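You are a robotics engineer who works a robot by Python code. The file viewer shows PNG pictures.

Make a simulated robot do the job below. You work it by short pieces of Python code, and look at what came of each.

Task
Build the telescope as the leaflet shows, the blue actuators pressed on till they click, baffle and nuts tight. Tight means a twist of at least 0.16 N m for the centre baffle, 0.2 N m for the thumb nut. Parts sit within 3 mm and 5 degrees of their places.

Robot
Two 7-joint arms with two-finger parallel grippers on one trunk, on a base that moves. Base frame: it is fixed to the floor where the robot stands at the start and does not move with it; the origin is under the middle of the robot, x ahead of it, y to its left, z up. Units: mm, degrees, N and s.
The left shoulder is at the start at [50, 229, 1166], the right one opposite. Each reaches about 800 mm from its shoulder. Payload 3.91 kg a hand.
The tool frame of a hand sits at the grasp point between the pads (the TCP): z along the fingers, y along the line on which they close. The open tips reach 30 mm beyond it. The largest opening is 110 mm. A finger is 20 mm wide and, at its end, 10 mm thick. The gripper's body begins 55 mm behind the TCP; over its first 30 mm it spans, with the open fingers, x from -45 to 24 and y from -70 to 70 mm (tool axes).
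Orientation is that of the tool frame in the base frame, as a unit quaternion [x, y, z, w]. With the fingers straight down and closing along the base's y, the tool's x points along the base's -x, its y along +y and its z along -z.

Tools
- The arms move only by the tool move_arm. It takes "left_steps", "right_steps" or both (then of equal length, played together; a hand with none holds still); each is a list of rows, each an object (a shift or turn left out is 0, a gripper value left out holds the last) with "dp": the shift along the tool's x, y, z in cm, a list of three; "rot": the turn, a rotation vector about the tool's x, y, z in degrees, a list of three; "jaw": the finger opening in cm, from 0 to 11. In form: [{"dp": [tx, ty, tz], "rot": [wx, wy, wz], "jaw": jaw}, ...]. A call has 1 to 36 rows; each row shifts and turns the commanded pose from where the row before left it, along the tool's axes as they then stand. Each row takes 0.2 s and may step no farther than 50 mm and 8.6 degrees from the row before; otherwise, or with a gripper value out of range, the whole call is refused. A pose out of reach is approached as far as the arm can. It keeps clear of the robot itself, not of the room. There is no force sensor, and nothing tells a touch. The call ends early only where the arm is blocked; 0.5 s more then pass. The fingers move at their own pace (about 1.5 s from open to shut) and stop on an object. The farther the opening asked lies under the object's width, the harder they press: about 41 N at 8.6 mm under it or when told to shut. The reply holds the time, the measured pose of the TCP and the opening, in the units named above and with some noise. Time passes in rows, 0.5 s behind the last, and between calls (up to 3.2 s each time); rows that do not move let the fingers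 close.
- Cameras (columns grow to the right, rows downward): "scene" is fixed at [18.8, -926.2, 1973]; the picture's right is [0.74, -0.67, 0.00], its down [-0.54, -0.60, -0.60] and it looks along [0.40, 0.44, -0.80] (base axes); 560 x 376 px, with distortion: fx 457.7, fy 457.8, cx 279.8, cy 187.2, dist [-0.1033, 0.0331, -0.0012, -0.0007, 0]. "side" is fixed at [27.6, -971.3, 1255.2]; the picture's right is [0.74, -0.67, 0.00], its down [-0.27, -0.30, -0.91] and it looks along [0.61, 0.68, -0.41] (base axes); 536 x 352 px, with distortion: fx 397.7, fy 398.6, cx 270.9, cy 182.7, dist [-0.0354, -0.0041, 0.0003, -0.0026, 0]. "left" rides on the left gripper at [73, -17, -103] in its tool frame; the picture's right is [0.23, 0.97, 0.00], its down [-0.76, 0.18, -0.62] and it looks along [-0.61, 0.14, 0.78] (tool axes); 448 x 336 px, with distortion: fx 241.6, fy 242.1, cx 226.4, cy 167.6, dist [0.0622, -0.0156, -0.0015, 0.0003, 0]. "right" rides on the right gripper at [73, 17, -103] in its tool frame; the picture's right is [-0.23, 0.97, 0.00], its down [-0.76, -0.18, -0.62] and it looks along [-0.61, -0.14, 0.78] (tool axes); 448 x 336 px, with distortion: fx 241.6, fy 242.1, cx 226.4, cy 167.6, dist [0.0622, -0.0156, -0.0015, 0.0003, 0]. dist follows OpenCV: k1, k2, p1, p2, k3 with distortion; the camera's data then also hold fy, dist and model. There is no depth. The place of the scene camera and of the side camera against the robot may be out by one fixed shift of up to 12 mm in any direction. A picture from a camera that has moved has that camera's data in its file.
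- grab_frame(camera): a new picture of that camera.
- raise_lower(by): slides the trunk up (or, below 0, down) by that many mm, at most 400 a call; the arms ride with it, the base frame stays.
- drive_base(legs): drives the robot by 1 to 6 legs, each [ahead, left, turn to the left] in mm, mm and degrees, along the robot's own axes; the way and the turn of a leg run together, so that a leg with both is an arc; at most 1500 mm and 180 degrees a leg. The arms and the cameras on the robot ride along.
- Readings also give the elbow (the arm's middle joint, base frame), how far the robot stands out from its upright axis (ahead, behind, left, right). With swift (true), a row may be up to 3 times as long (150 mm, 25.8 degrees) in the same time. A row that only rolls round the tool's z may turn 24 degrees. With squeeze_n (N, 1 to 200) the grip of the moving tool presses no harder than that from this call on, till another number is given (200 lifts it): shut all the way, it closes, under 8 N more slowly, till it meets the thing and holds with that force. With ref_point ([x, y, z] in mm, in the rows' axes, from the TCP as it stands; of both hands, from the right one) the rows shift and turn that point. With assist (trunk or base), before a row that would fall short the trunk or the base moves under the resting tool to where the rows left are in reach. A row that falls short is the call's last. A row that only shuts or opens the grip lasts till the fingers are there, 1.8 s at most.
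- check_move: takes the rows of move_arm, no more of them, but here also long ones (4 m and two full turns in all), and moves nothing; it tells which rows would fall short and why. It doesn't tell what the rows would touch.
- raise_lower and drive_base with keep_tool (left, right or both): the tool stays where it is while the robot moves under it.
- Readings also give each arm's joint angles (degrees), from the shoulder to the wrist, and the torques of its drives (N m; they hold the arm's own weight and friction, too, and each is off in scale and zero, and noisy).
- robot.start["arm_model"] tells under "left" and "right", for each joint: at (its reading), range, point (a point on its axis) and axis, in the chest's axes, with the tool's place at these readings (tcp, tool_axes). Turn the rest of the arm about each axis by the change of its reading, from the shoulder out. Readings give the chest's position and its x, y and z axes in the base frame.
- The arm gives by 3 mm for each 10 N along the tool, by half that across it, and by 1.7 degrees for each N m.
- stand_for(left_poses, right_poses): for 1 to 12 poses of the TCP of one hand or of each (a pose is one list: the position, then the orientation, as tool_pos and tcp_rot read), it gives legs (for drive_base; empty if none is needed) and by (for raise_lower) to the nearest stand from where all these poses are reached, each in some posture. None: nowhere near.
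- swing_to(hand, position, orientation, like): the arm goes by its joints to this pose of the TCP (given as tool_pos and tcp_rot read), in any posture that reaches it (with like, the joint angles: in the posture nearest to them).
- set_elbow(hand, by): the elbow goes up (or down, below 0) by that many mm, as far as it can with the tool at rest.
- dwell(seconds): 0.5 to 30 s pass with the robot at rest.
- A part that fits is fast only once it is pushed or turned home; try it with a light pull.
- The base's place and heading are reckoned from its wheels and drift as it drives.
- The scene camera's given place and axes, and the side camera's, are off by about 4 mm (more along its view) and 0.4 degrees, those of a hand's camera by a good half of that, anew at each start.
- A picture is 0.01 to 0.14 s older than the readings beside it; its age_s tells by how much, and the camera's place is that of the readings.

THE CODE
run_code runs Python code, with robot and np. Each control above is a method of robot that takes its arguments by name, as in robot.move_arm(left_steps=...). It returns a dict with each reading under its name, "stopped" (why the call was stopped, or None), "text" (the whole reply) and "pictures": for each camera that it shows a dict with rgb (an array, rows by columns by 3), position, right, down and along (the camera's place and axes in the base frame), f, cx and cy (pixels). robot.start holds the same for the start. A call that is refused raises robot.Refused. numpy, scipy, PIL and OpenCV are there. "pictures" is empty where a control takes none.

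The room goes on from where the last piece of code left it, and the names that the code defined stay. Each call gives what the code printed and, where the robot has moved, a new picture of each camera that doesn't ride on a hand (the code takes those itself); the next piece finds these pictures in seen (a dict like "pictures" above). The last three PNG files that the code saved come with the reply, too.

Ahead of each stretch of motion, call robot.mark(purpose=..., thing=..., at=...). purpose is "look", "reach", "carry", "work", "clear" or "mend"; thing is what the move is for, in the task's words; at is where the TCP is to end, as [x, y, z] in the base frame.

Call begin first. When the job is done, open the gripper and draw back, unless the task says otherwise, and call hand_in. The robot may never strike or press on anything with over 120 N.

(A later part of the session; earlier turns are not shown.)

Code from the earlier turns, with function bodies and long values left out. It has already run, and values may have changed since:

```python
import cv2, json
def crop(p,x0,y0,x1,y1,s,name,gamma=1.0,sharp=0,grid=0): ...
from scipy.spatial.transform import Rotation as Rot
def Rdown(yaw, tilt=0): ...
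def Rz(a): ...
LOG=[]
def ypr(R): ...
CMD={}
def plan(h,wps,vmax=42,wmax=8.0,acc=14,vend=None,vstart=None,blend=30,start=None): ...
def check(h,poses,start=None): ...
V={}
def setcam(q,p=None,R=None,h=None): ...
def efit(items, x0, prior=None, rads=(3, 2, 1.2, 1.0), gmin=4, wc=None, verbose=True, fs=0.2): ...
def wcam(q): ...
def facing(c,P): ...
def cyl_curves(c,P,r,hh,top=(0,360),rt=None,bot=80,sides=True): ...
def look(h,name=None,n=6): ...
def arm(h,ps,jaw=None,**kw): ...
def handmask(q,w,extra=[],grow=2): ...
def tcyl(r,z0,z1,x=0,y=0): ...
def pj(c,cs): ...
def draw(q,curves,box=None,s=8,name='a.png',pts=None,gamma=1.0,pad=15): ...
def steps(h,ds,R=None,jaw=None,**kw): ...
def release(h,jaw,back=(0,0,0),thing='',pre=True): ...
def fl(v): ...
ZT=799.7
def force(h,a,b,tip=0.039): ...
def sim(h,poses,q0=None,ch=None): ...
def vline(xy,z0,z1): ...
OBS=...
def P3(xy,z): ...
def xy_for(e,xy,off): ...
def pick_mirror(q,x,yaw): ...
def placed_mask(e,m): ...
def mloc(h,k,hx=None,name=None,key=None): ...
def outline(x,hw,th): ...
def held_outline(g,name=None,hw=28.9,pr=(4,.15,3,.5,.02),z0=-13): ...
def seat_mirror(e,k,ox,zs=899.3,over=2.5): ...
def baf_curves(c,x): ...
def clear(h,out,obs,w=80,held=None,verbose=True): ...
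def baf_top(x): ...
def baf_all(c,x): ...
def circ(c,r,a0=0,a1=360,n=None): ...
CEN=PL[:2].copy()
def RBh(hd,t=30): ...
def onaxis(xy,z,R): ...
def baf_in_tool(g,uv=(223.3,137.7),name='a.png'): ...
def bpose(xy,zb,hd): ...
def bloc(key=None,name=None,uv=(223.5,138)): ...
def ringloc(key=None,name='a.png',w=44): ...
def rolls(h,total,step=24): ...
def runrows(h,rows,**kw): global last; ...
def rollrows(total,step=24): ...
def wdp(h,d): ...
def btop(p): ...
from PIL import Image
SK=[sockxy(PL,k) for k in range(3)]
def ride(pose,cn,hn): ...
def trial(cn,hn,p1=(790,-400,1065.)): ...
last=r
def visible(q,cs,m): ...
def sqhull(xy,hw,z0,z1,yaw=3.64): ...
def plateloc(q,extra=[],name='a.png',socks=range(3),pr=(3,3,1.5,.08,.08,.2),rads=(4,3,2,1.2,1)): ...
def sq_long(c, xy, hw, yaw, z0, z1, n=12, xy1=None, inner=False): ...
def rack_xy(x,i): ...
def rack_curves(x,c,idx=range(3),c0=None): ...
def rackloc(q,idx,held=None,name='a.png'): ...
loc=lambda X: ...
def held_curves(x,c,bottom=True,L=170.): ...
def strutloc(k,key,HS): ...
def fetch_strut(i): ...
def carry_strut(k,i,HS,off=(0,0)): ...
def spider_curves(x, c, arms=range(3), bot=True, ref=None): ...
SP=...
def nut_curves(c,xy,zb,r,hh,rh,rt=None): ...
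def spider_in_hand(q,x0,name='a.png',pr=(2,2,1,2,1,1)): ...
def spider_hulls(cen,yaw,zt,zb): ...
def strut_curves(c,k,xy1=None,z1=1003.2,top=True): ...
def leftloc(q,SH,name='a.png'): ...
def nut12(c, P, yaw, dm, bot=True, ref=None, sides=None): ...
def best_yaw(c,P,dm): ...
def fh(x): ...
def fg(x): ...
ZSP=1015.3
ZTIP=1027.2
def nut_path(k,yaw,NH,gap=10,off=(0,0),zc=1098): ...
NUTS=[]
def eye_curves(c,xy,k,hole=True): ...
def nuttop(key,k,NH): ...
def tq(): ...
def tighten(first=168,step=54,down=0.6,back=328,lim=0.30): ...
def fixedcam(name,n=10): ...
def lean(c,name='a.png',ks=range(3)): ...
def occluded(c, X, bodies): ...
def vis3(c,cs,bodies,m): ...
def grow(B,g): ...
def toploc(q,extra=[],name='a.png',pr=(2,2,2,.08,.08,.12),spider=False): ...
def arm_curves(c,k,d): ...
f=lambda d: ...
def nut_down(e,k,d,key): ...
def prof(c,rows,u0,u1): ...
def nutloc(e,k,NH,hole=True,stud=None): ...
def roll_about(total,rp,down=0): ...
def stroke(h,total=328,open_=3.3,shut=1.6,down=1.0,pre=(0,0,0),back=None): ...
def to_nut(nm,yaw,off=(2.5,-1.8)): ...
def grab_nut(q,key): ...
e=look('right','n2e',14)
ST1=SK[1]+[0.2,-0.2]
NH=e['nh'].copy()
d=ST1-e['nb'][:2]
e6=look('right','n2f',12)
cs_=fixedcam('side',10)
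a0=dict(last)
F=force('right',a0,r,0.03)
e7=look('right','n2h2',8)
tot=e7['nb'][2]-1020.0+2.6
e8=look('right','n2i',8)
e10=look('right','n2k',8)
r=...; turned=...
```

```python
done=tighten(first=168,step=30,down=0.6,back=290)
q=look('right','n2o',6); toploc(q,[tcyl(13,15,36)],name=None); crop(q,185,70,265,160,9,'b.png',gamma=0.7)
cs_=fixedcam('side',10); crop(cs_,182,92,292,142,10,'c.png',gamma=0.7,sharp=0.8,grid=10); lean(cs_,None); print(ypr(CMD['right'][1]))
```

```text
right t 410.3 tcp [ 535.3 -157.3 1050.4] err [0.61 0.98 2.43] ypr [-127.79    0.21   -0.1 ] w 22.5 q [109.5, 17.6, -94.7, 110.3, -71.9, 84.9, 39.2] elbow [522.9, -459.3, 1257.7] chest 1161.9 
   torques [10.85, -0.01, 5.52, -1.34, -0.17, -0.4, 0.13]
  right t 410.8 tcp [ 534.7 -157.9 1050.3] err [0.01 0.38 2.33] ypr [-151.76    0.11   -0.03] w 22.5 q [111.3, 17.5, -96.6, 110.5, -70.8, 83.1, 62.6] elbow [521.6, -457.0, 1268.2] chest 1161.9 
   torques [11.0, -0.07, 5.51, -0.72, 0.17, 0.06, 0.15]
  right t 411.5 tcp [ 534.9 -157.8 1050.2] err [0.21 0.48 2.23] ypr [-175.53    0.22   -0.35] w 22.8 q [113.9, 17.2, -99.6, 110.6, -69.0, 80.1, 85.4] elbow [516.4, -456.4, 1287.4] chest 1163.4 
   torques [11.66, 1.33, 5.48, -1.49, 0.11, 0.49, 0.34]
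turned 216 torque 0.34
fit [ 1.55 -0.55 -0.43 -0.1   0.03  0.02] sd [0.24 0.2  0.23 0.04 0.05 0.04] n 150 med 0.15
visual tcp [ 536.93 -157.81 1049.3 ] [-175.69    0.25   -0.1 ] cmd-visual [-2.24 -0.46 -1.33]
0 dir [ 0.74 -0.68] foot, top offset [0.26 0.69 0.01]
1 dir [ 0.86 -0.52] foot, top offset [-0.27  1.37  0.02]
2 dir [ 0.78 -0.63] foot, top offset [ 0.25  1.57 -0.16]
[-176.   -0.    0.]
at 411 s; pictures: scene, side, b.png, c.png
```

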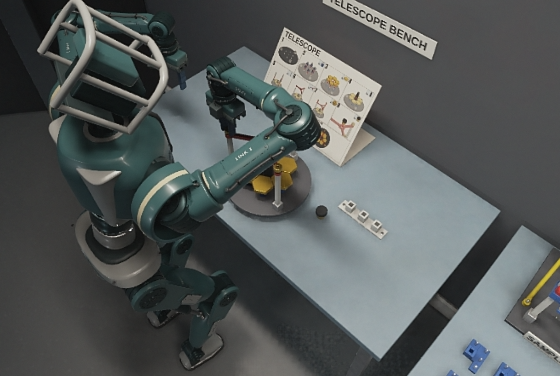

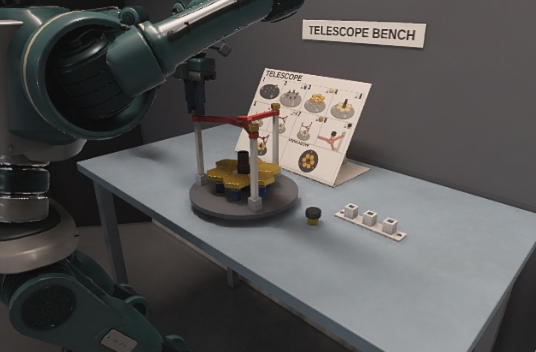

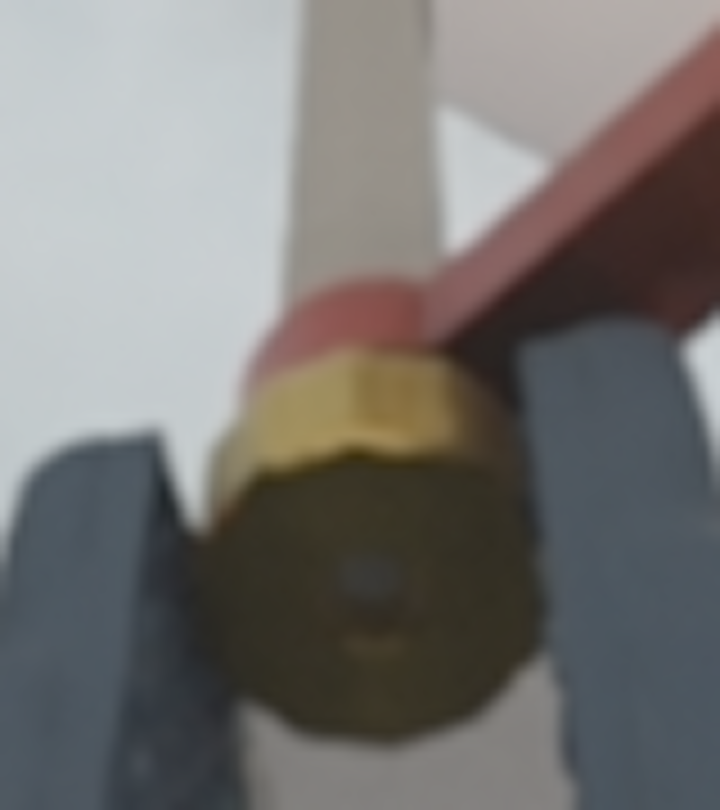

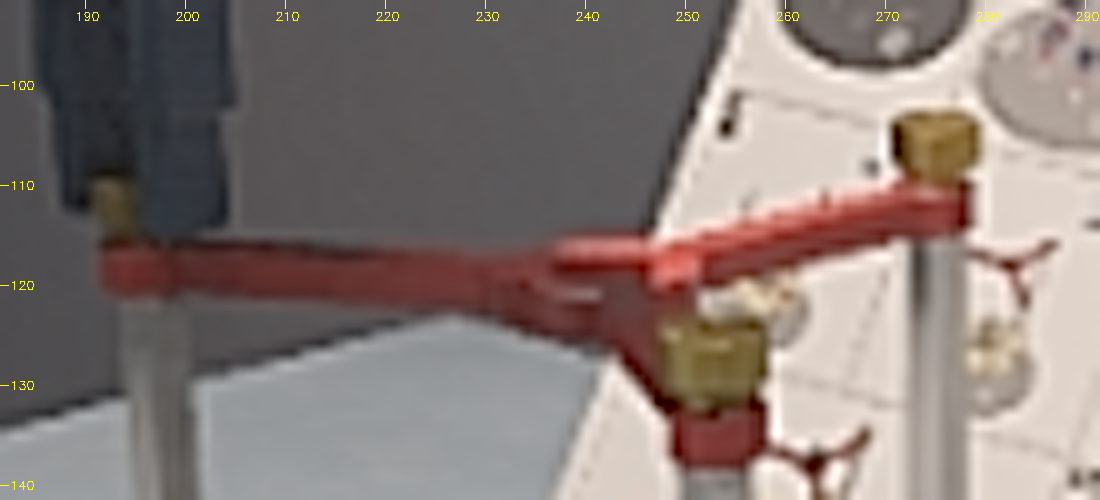

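```python
NUTS.append(1); OBS['nuts']=(np.vstack([vline(SK[k],1015,1018) for k in NUTS]),12)
r=release('right',40,thing='thumb nut')
for i,l in enumerate(LOG[:-1]):
    if l['right_joint torques'][6]>0.19:
        n=LOG[i+1]; y=lambda l:ypr(Rot.from_quat(l['right_tcp_rot']).as_matrix())[0]
        print(l['t'],'torque',l['right_joint torques'][6],'->',n['right_joint torques'][6],'w',l['right_grip_width'],n['right_grip_width'],'yaw',round(y(l),2),round(y(n),2),'j7',l['right_joint angles'][6],n['right_joint angles'][6])
def sec_curves(c,x,ref=None):
    # x: cx,cy,ztop,r knob,h knob,r stem
    P=P3(x[:2],x[2]-x[4]); cs=cyl_curves(c,P,x[3],x[4],rt=x[6],bot=70); return cs
vs=[V[k]['cam'] for k in ('rk1','st1e','st1s','n1e','sp4','sp6')]
vs=[dict(c,mask=None) for c in vs]
x0=np.array([642.6,-452.3,831.5,17,13,12,16.5])
SC,E=efit([(c,(lambda x,c=c:pj(c,sec_curves(c,x)))) for c in vs],x0,[3,3,3,2,4,1,2],rads=(3,2,1.2,1),gmin=2)
ims=[cv2.resize(draw(c,sec_curves(c,SC)+[circ(P3(SC[:2],ZT),12.5)],pts=e_,name=None,gamma=0.6),(500,500)) for c,e_ in zip(vs,E)]
Image.fromarray(np.vstack([np.hstack(ims[:3]),np.hstack(ims[3:])])).save('a.png')
cs_=fixedcam('side',12); crop(cs_,298,200,330,232,20,'b.png',gamma=0.7,sharp=0.6,grid=10); draw(cs_,sec_curves(cs_,SC)+[circ(P3(SC[:2],ZT),12.5)],(298,200,330,232),20,'c.png',gamma=0.7)
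```

```text
214.3 torque 0.2 -> 0.04 w 27.4 27.1 yaw 103.07 -160.89 j7 166.7 70.9
217.7 torque 0.23 -> 0.34 w 27.0 26.9 yaw 159.27 135.59 j7 110.5 134.5
218.5 torque 0.34 -> 0.0 w 26.9 34.1 yaw 135.59 134.72 j7 134.5 135.1
310.3 torque 0.33 -> 0.03 w 22.6 36.3 yaw -113.51 -113.99 j7 3.7 4.2
362.9 torque 0.3 -> 0.03 w 22.8 35.7 yaw -155.63 -156.1 j7 31.3 31.6
411.5 torque 0.34 -> 0.02 w 22.8 39.8 yaw -175.53 -175.99 j7 85.4 86.0
fit [ 642.94 -451.04  833.26   18.07   13.4    12.     17.02] sd [0.03 0.04 0.06 0.04 0.12 1.   0.03] n 501 med 0.32
at 413 s; pictures: scene, side, a.png, b.png, c.png
```

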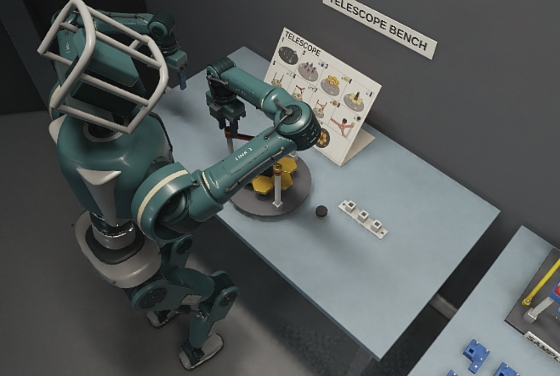

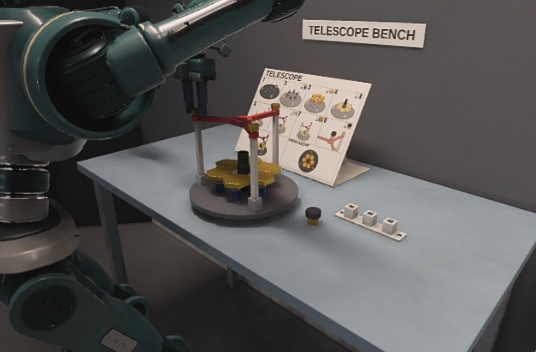

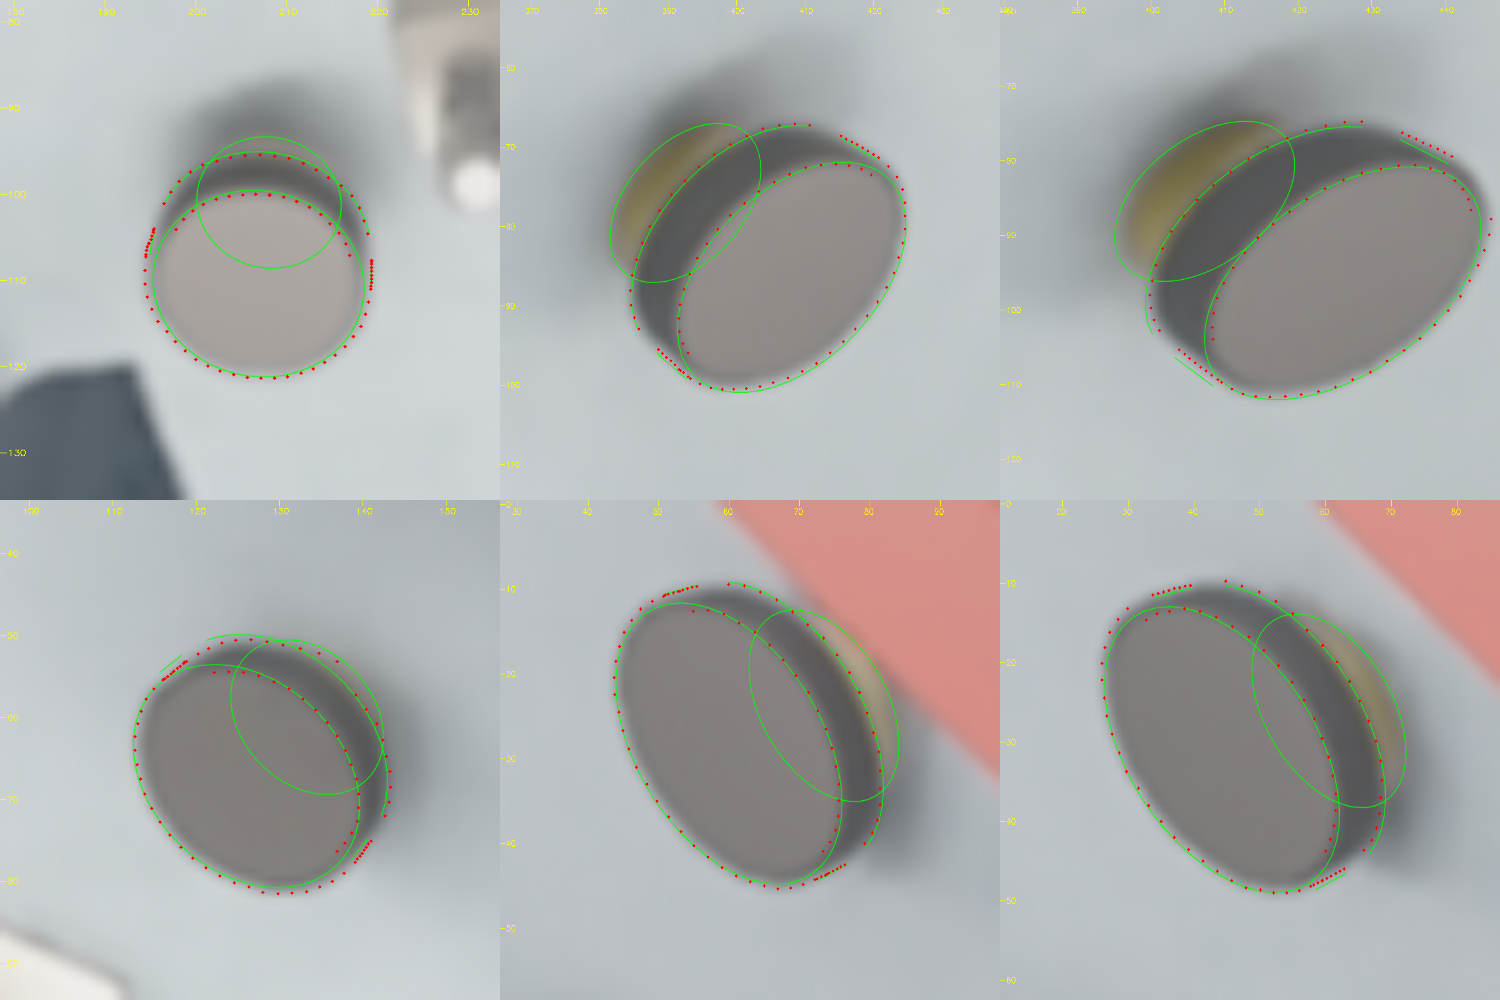

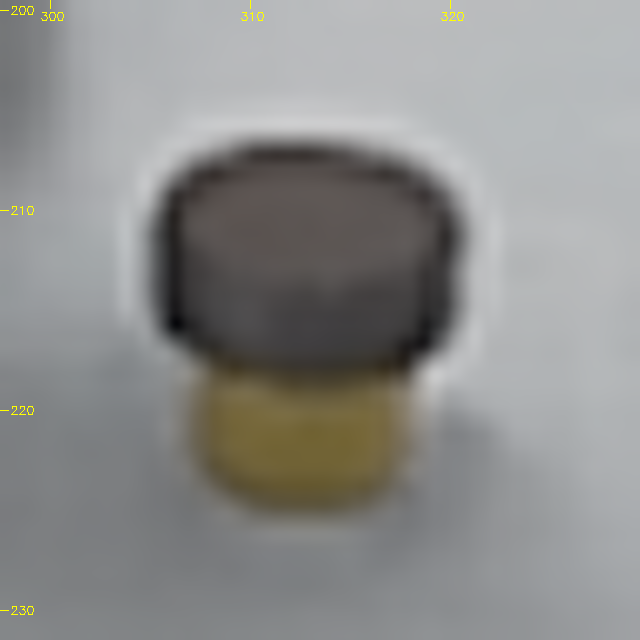

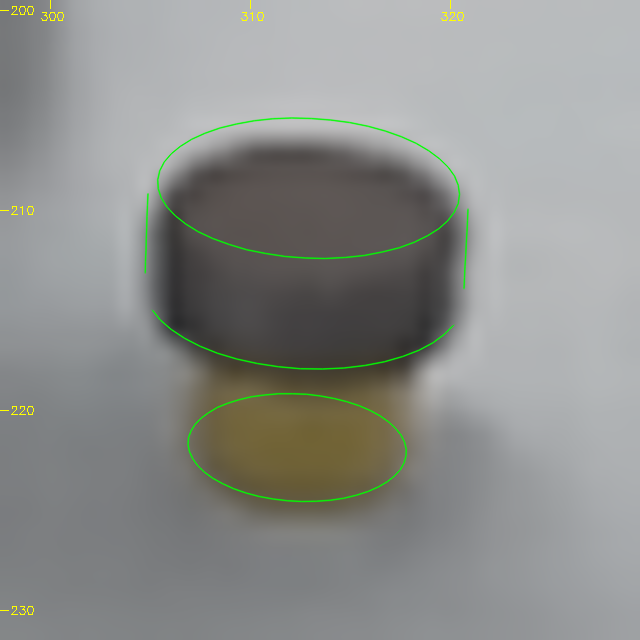

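```python
p0,R0=CMD['right']; xy=SC[:2]+[0.5,-1.2]; RSC=Rdown(215)
robot.mark(purpose='reach',thing='secondary',at=fl(P3(xy,852)))
ps=plan('right',[(P3(p0[:2],1095),R0,24),(P3(xy+[-8,22],1090),Rdown(205),60),(P3(xy,950),RSC,40),(P3(xy,876),RSC)],vmax=44,acc=13)
t=check('right',ps); o=sim('right',ps); print(t,len(ps)); res=clear('right',o,OBS,w=40); print(np.round([np.r_[p,q[6]] for q,_,p,R in o]).astype(int).tolist())
clear('right',o[4:],OBS,w=54)
assert t=='every row is in reach' and min(v[0] for v in res.values())>=5
r=arm('right',ps,{4:54})
sh=look('right','sech',10); c=wcam(sh); c['mask']=handmask(sh,54)
x,E=efit([(c,lambda x:pj(c,sec_curves(c,np.r_[x,SC[3:]])))],SC[:3],[4,4,1],rads=(5,3,2,1.2,1),gmin=2)
draw(c,sec_curves(c,np.r_[x,SC[3:]])+[circ(P3(x[:2],ZT),13)],pts=E[0],name='a.png',gamma=0.6); print(sh['tm'],CMD['right'][0],x-sh['tm']); xs=x
```

```text
every row is in reach 16
{'struts': (13, 'fing', 0), 'leaflet': (168, 'cam', 15), 'baffle': (111, 'fing', 0), 'mirrors': (68, 'body', 15), 'spider': (15, 'fing', 0), 'nuts': (11, 'fing', 0)} joint margins [53. 40. 36. 32. 72. 20. 86.] end q [  92.   57. -111.  100.  -92.   71.    8.] elbow [ 423. -633. 1163.]
[[535, -158, 1060, 86], [535, -160, 1083, 84], [546, -188, 1094, 79], [560, -227, 1094, 71], [575, -266, 1093, 62], [589, -305, 1092, 53], [603, -344, 1092, 43], [618, -382, 1091, 33], [631, -418, 1076, 23], [638, -438, 1041, 16], [641, -444, 1000, 13], [643, -450, 960, 9], [643, -452, 927, 8], [643, -452, 902, 8], [643, -452, 885, 8], [643, -452, 876, 8]]
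{'struts': (47, 'fing', 1), 'leaflet': (168, 'cam', 11), 'baffle': (116, 'fing', 1), 'mirrors': (66, 'fing', 11), 'spider': (47, 'fing', 2), 'nuts': (49, 'fing', 1)} joint margins [ 54.  59.  36.  32.  72.  20. 110.] end q [  92.   57. -111.  100.  -92.   71.    8.] elbow [ 423. -633. 1163.]
  right t 416.3 tcp [ 644.9 -450.2  876.1] err [1.46 2.04 0.1 ] ypr [-145.09   -0.03   -0.11] w 53.8 q [91.1, 56.9, -109.4, 99.9, -92.5, 71.7, 8.6] elbow [424.3, -630.2, 1160.2] chest 1163.2 
fit [ 642.99 -449.87  832.92] sd [0.09 0.04 0.2 ] n 84 med 0.29
[ 645.86 -449.71  875.84] [ 643.44 -452.24  876.  ] [ -2.86  -0.17 -42.92]
at 416 s; pictures: scene, side, a.png
```

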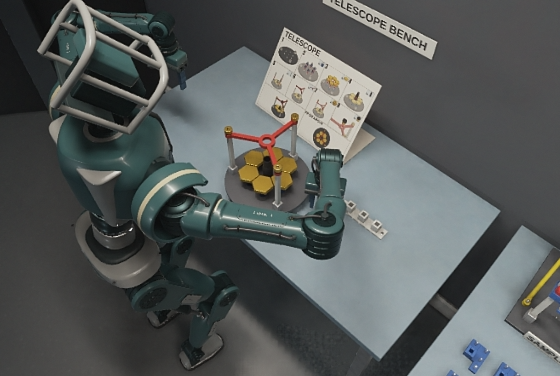

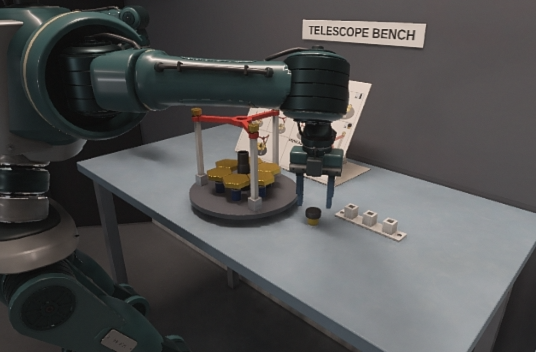

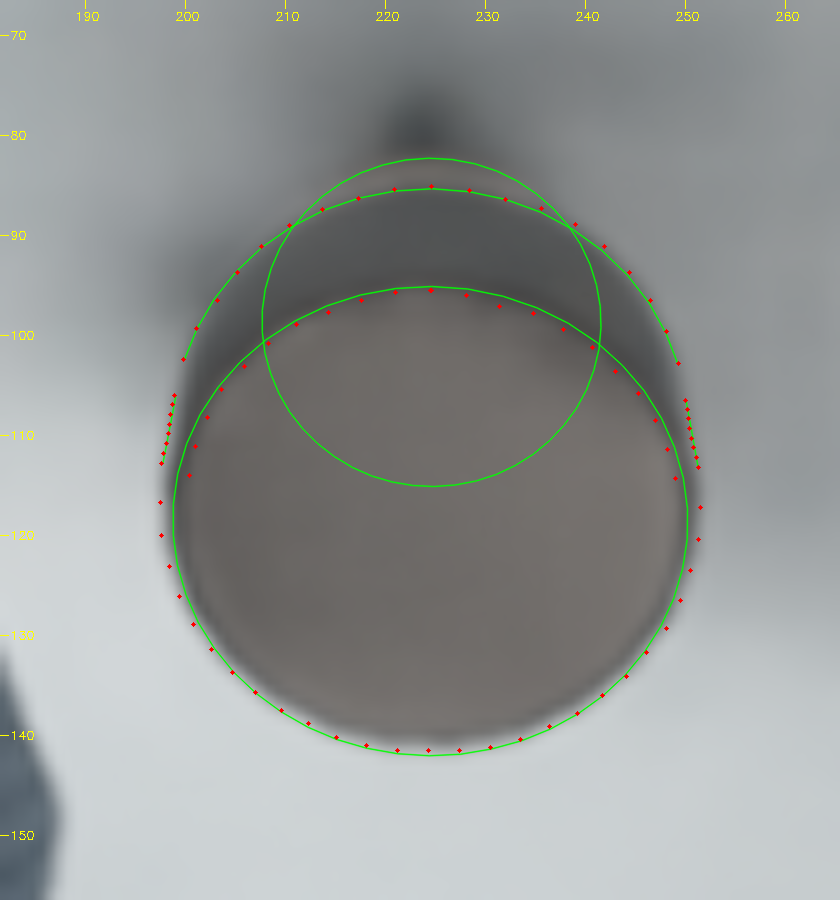

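```python
p0,R0=CMD['right']; tr=p0+np.r_[(xs-sh['tm'])[:2]*0.85,-23.4]
ps=plan('right',[(P3(tr[:2],p0[2]-8),R0,6),(tr,R0)],vmax=13,acc=7); ps+=[ps[-1]]*2
r=arm('right',ps,{len(ps)-1:0})
sg=look('right','secg',12); print(sg['tm'])
def sec2(c,P,dm,ref=None,stem=False):
    # P: centre of the top; dm: r top, r knob, chamfer depth, knob height, r stem, total height
    a=facing(c,P if ref is None else ref); P=np.asarray(P,float)
    cs=[circ(P,dm[0],a-75,a+75,21),circ(P-[0,0,dm[2]],dm[1],a+95,a+265,23),circ(P-[0,0,dm[3]],dm[1],a-60,a+60,17)]
    if stem: cs.append(circ(P-[0,0,dm[5]],dm[4],a-30,a+30,9))
    return cs
ch=setcam(sh,np.zeros(3),Rdown(0)); cg=setcam(sg,np.zeros(3),Rdown(0)); ch['mask']=None; cg['mask']=handmask(sg,sg['w']+1,grow=0)
rk=(sg['w']+1.2)/2; print('knob radius from the grip',rk)
Ph=Rz(215).T@(xs-sh['tm']); Pg=np.array([0,0,-19.5])
f=lambda x:np.array([x[6],x[7],x[8],x[9],13,33])
x,E=efit([(ch,lambda x:pj(ch,sec2(ch,x[:3],f(x),Ph))),(cg,lambda x:pj(cg,sec2(cg,x[3:6],f(x),Pg)))],np.r_[Ph,Pg,16.5,rk,1.5,13.4],[2,2,1,2,1,1,1,.15,.5,1.5],rads=(3,2,1.2,1),gmin=1.5)
SD=f(x); SHd=x[3:6].copy(); draw(ch,sec2(ch,x[:3],SD),pts=E[0],name='a.png',gamma=0.6); draw(cg,sec2(cg,SHd,SD),pts=E[1],name='b.png',gamma=0.6)
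```

```text
right t 418.1 tcp [ 641.7 -451.4  852.8] err [0.69 0.98 0.2 ] ypr [-145.09   -0.03   -0.11] w 34.1 q [88.5, 56.5, -110.1, 99.2, -94.3, 69.1, 9.0] elbow [426.9, -632.0, 1152.8] chest 1163.2 
[ 642.44 -450.84  852.81]
knob radius from the grip 17.650000000000002
fit [  1.68  -1.18 -41.92  -1.16  -0.15 -19.74  16.26  17.84   1.47  13.25] sd [0.34 0.09 0.65 0.34 0.09 0.57 0.11 0.09 0.24 0.36] n 105 med 0.09
at 418 s; pictures: scene, side, a.png, b.png
```

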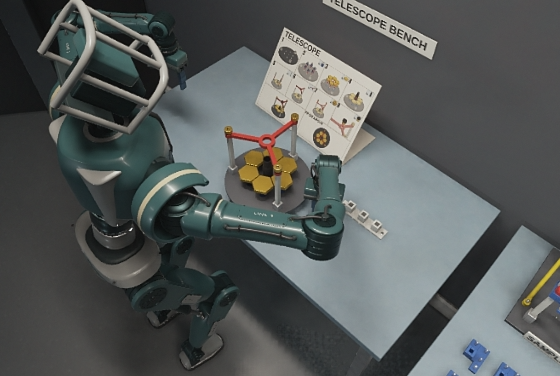

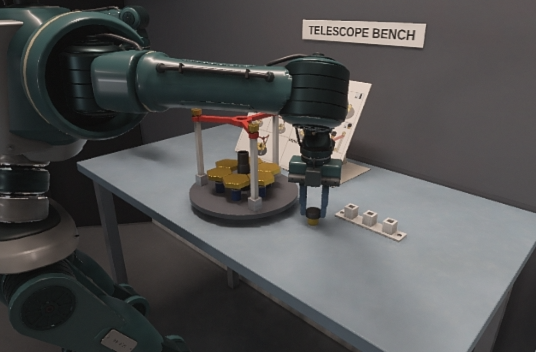

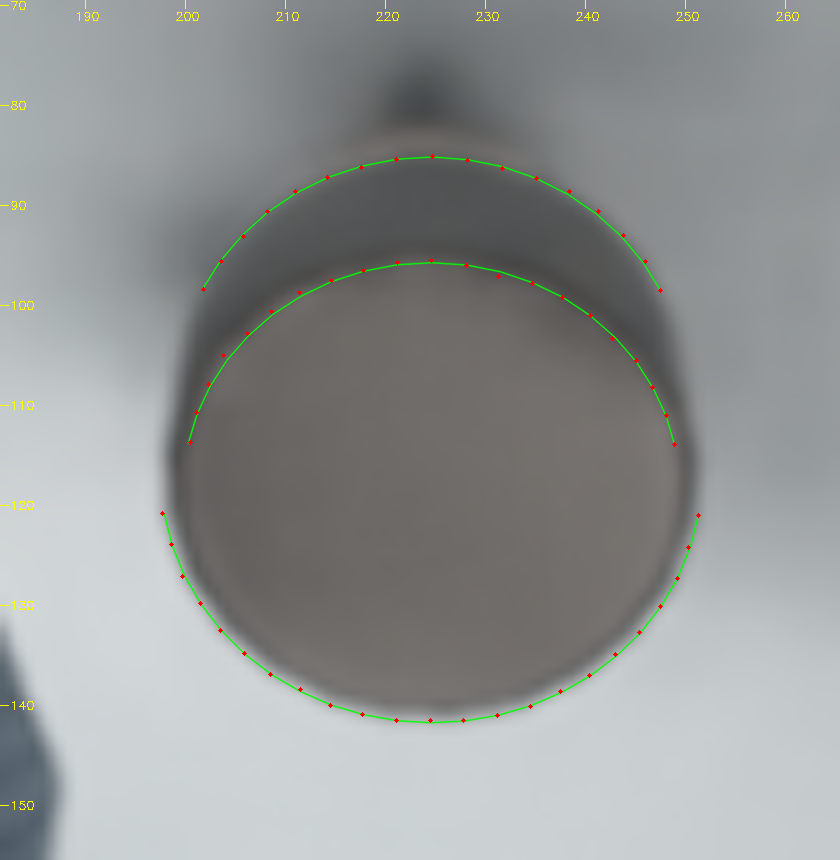

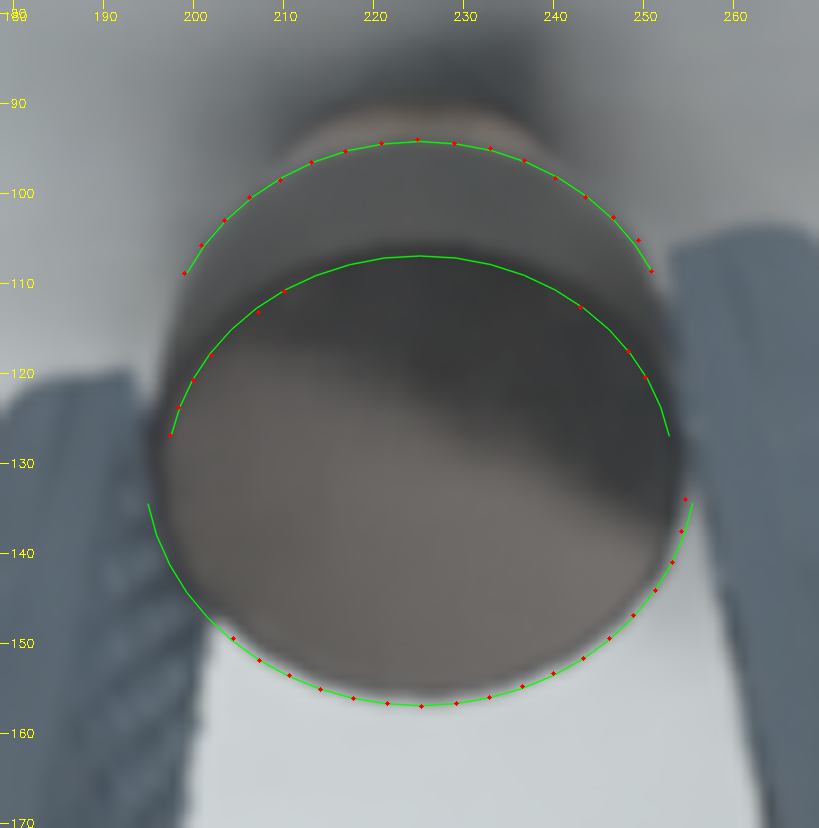

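```python
yaw=243.6; RH=Rdown(yaw); xy=CEN+[-0.6,-0.3]-Rz(yaw)[:2,:2]@SHd[:2]+[-1.5,-1.0]; tgt=P3(xy,ZSP+9+53.1); p0,R0=CMD['right']
ps=plan('right',[(P3(p0[:2],1104),R0,95),(P3(xy,1102),RH,15),(tgt,RH)],vmax=40,acc=11,vend=4)
t=check('right',ps); o=sim('right',ps); print(t,len(ps)); res=clear('right',o,OBS,w=36,held=((-18,-18,19),(18,18,54))); print(np.round([np.r_[p,q[6]] for q,_,p,R in o]).astype(int).tolist())
res=clear('right',o[:-3],OBS,w=36,held=((-18,-18,19),(18,18,54)))
assert t=='every row is in reach' and min(v[0] for v in res.values())>=15
robot.mark(purpose='carry',thing='secondary',at=fl(tgt-[0,0,29]))
r=arm('right',ps)
se=look('right','sece',14); toploc(se,[tcyl(19,19,34,1.2,0),tcyl(13.5,33,54,1.2,0)]); crop(se,175,50,275,165,8,'b.png',gamma=0.6,grid=10)
cs_=fixedcam('side',12); crop(cs_,222,85,268,135,16,'c.png',gamma=0.7,sharp=0.6,grid=10)
```

```text
every row is in reach 15
{'struts': (42, 'held', 9), 'leaflet': (164, 'cam', 0), 'baffle': (76, 'held', 14), 'mirrors': (60, 'body', 0), 'spider': (8, 'held', 14), 'nuts': (42, 'held', 9)} joint margins [ 57.  57.  37.  37.  70.  17. 162.] end q [110.  34. -94. 107. -72.  92.  10.] elbow [ 493. -538. 1253.]
[[641, -452, 863, 9], [641, -452, 884, 9], [641, -452, 914, 8], [641, -452, 953, 8], [641, -452, 991, 8], [641, -451, 1030, 8], [638, -440, 1066, 9], [632, -413, 1092, 9], [624, -377, 1102, 9], [616, -339, 1103, 9], [608, -304, 1102, 9], [602, -276, 1102, 9], [598, -259, 1099, 9], [598, -256, 1085, 9], [598, -256, 1077, 10]]
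{'struts': (42, 'held', 9), 'leaflet': (164, 'cam', 0), 'baffle': (101, 'held', 11), 'mirrors': (60, 'body', 0), 'spider': (33, 'held', 11), 'nuts': (42, 'held', 9)} joint margins [ 57.  59.  37.  38.  70.  17. 163.] end q [112.  36. -93. 106. -70.  95.   9.] elbow [ 482. -550. 1261.]
  right t 421.4 tcp [ 597.1 -254.5 1077.7] err [-0.44  1.47  0.3 ] ypr [-116.4     0.13   -0.22] w 34.1 q [110.6, 33.3, -95.0, 106.5, -71.4, 91.4, 9.3] elbow [493.6, -535.9, 1254.2] chest 1161.7 
fit [ 0.54  0.11  0.29 -0.12  0.03  0.12] sd [0.17 0.16 0.13 0.03 0.03 0.02] n 203 med 0.12
visual tcp [ 599.36 -255.06 1077.93] [-116.45    0.28   -0.33] cmd-visual [-1.83 -0.91 -0.53]
at 421 s; pictures: scene, side, a.png, b.png, c.png
```

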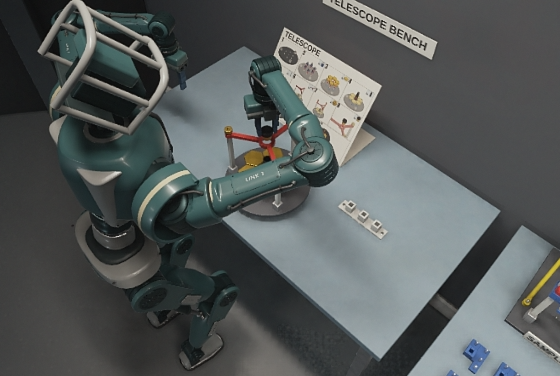

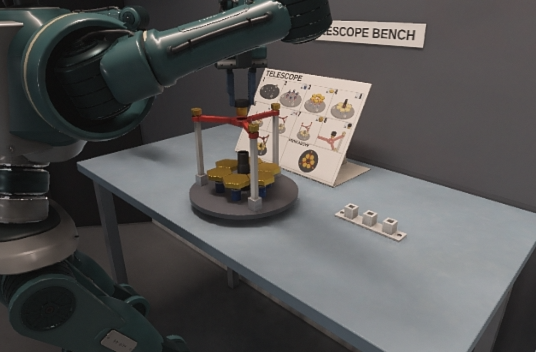

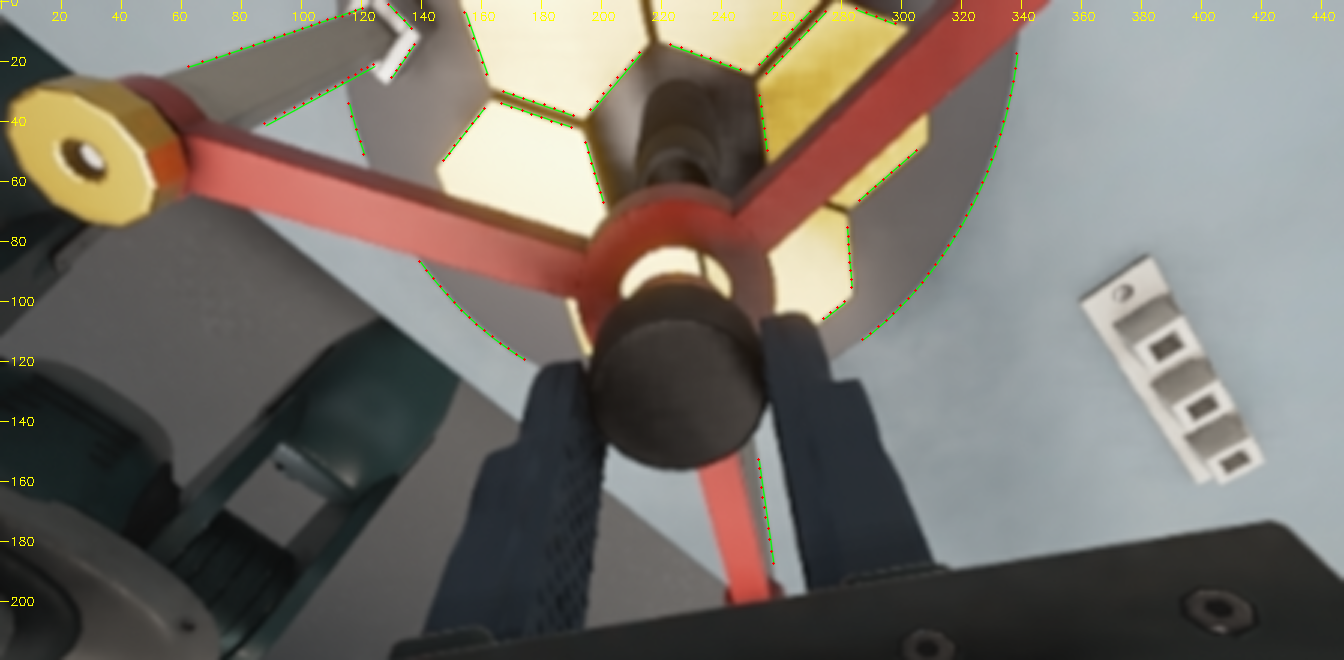

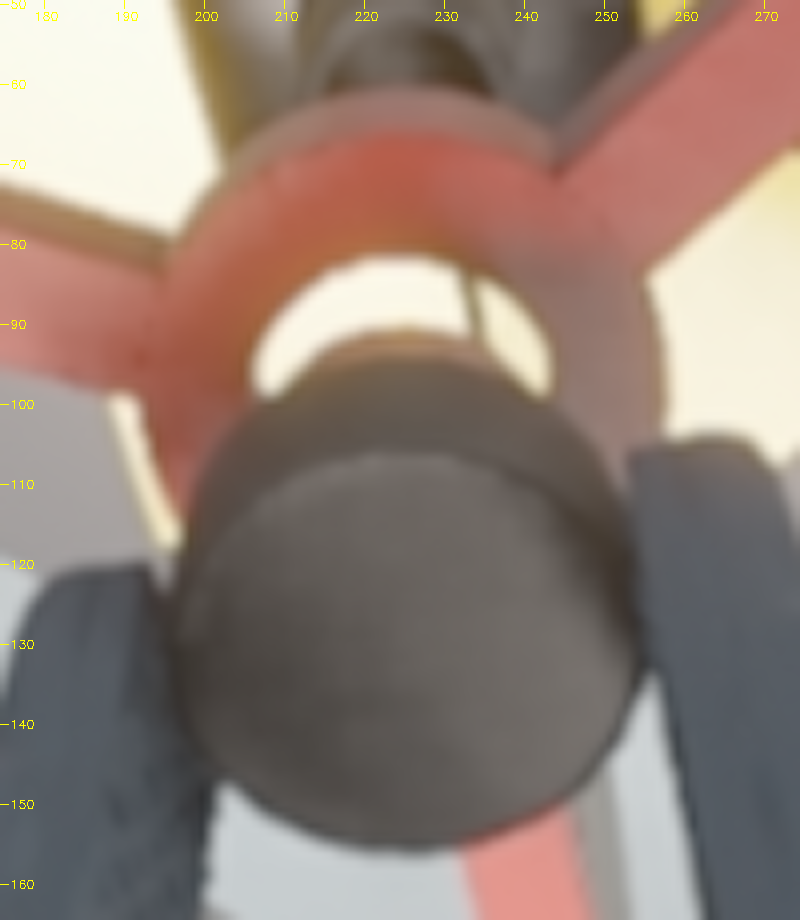

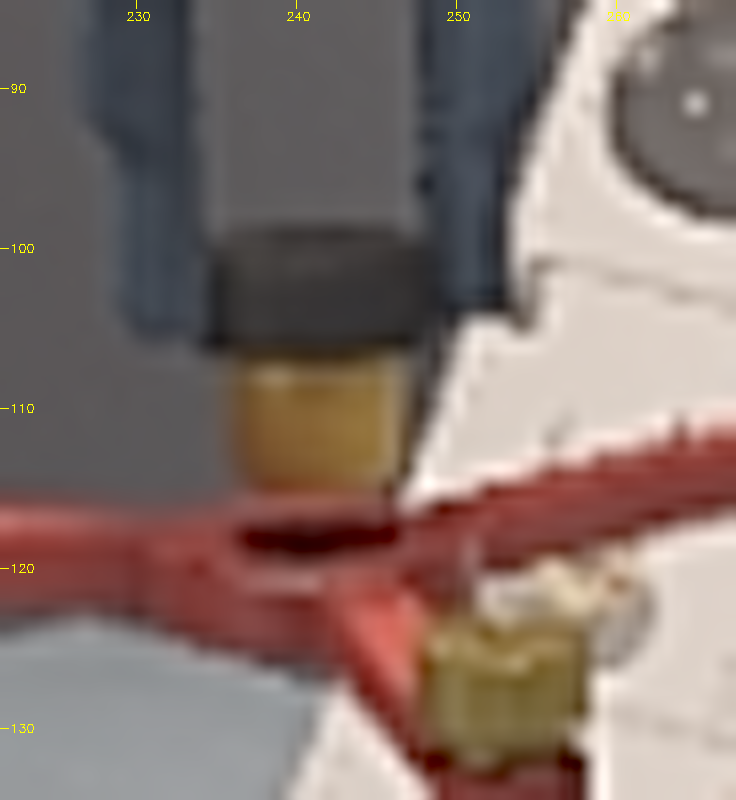

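```python
def secloc(q,SHd,x0=None):
    c=dict(q['cam']); c['mask']=handmask(q,q['w']+1,[tcyl(18.3,19,34,1.2,0),tcyl(13,33,53,1.2,0)],grow=1)
    x0=np.r_[CEN+[-0.8,-0.3],3.7,ZSP] if x0 is None else x0; ref=np.r_[x0,SP[4:]]
    nb=[np.vstack([circ(P3(SK[k],ZSP),14),circ(P3(SK[k],ZSP+14.5),14)]) for k in range(3)]
    keep=[i for i,P in enumerate(spider_curves(ref,c,ref=ref)) if not occluded(c,P,nb).any()]
    f=lambda x:[P for i,P in enumerate(spider_curves(np.r_[x,SP[4:]],c,ref=ref)) if i in keep]
    x,E=efit([(c,lambda x:pj(c,f(x)))],x0,[2,2,.5,1.],rads=(3,2,1.2,1),gmin=2); draw(c,f(x),(0,0,448,220),3,'a.png',E[0],gamma=0.7)
    cg=setcam(q,np.zeros(3),Rdown(0)); cg['mask']=handmask(q,q['w']+1,grow=0)
    g=lambda y:sec2(cg,y[:3],np.r_[SD[:4],y[3],53.1+y[2]],SHd,True)
    y,E2=efit([(cg,lambda y:pj(cg,g(y)))],np.r_[SHd,12.8],[1,.5,.5,.5],rads=(2,1.2,1),gmin=1.5)
    Wd=lambda X:q['vp']+(q['vR']@Rdown(0)@np.asarray(X).T).T
    ft=Wd(np.r_[y[:2],-53.1]); print('hub',x,'stem foot',ft,'hub-foot',x[:2]-ft[:2],'gap',ft[2]-x[3])
    draw(c,f(x)+[Wd(u) for u in g(y)],(175,50,275,165),8,'b.png',np.vstack([E[0],E2[0]]),gamma=0.6); q['hub']=x; q['ft']=ft; q['y']=y; return q
secloc(se,SHd);
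```

```text
fit [ 599.11 -254.      3.95 1014.2 ] sd [0.09 0.09 0.02 0.31] n 128 med 0.14
fit [ -1.54  -0.07 -19.27  12.13] sd [0.08 0.04 0.16 0.1 ] n 57 med 0.12
hub [ 599.11 -254.      3.95 1014.2 ] stem foot [ 599.6  -253.75 1024.83] hub-foot [-0.49 -0.25] gap 10.624337514334115
at 421 s; pictures: a.png, b.png
```

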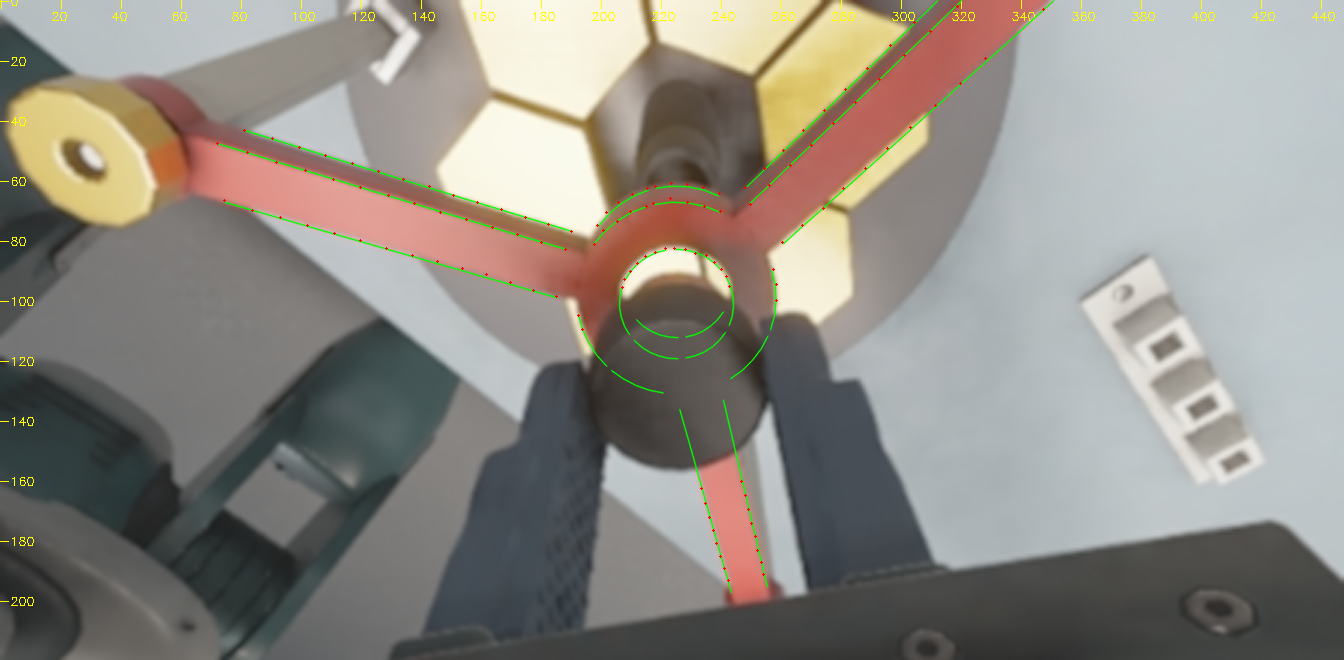

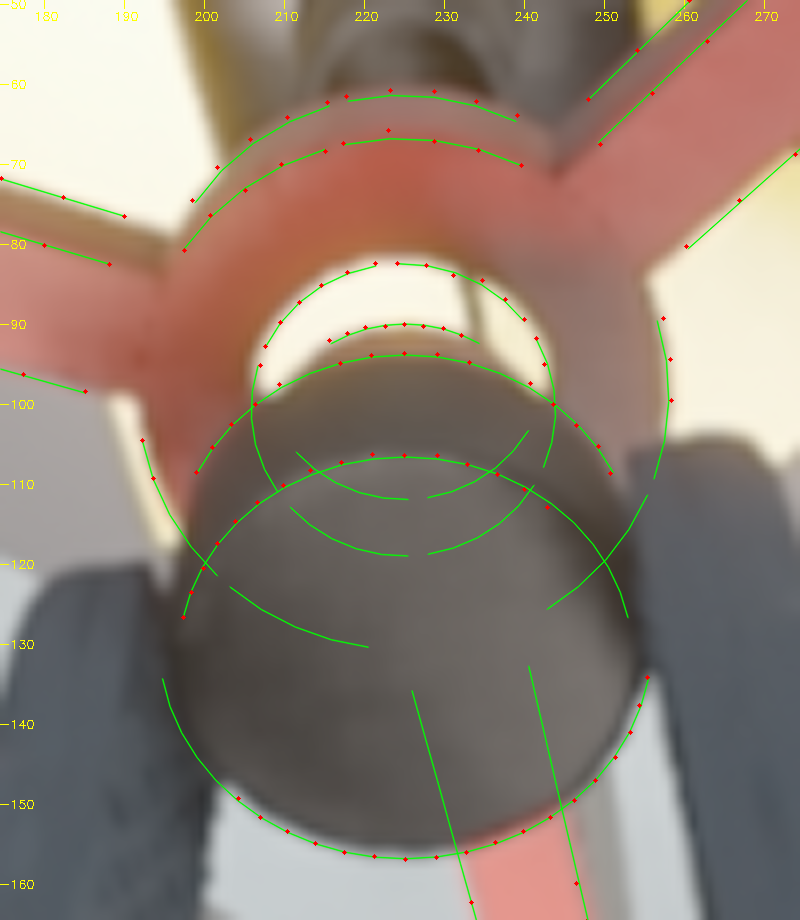

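```python
a0=dict(last); d=se['hub'][:2]-se['ft'][:2]
r=steps('right',[np.r_[d*0.85,-3],np.r_[d*0.15,-4],(0,0,-3),(0,0,-2.5),(0,0,-2.5)]); F=force('right',a0,r,0.05); print(F)
s2=look('right','seci',8); toploc(s2,[tcyl(19,19,34,1.2,0),tcyl(13.5,33,54,1.2,0)],name=None); de=se['vp'][2]-s2['vp'][2]; print('descent',de)
assert de>13.3 and abs(F[0][2])<4
tot=s2['vp'][2]-32.8-1014.5+2.5; print(tot)
r=steps('right',[(0,0,-tot*f) for f in (.27,.31,.22,.12,.08)]); print(force('right',a0,r,0.05))
s3=look('right','secs',10); toploc(s3,[tcyl(19,19,34,1.2,0),tcyl(13.5,33,54,1.2,0)],name=None); secloc(s3,SHd,se['hub']); print('knob top',s3['vp'][2]+s3['y'][2])
cs_=fixedcam('side',12); crop(cs_,222,85,268,135,16,'c.png',gamma=0.7,sharp=0.6,grid=10)
```

```text
right t 422.8 tcp [ 598.  -255.2 1063.2] err [0.96 1.02 0.8 ] ypr [-116.4     0.13   -0.22] w 34.1 q [109.1, 33.5, -95.9, 107.7, -73.1, 89.9, 9.9] elbow [496.7, -535.1, 1248.6] chest 1161.7 
(array([ 0.09,  1.42, -1.7 ]), array([-0.56, -0.86, -0.26, -0.09,  0.09,  0.06, -0.05]))
fit [ 0.06 -0.29 -0.29 -0.11 -0.1   0.1 ] sd [0.18 0.16 0.13 0.03 0.03 0.02] n 197 med 0.15
visual tcp [ 598.52 -255.02 1062.25] [-116.48    0.22   -0.23] cmd-visual [-1.48 -1.2   0.15]
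descent 15.684826473205703
17.449790200244706
  right t 424.0 tcp [ 597.1 -255.3 1048.6] err [0.06 0.92 3.65] ypr [-116.4     0.04   -0.16] w 34.1 q [107.7, 33.8, -96.7, 108.4, -74.9, 88.5, 10.2] elbow [494.7, -538.5, 1240.7] chest 1160.8 
(array([  1.68,  -0.58, -10.43]), array([-3.59, -0.01, -3.08,  0.1 , -0.25,  0.09, -0.1 ]))
fit [ 0.4  -0.27 -0.31 -0.05 -0.04  0.17] sd [0.17 0.14 0.12 0.03 0.03 0.02] n 201 med 0.14
visual tcp [ 598.4  -255.22 1048.75] [-116.5     0.07   -0.03] cmd-visual [-1.36 -1.   -3.8 ]
fit [ 598.86 -254.18    3.91 1013.75] sd [0.1  0.11 0.02 0.28] n 109 med 0.16
fit [ -2.08   0.14 -18.46  13.31] sd [0.08 0.05 0.16 0.15] n 56 med 0.12
hub [ 598.86 -254.18    3.91 1013.75] stem foot [ 599.4  -253.47  995.65] hub-foot [-0.53 -0.71] gap -18.107968059481664
knob top 1030.2929527271406
at 424 s; pictures: scene, side, a.png, b.png, c.png
```

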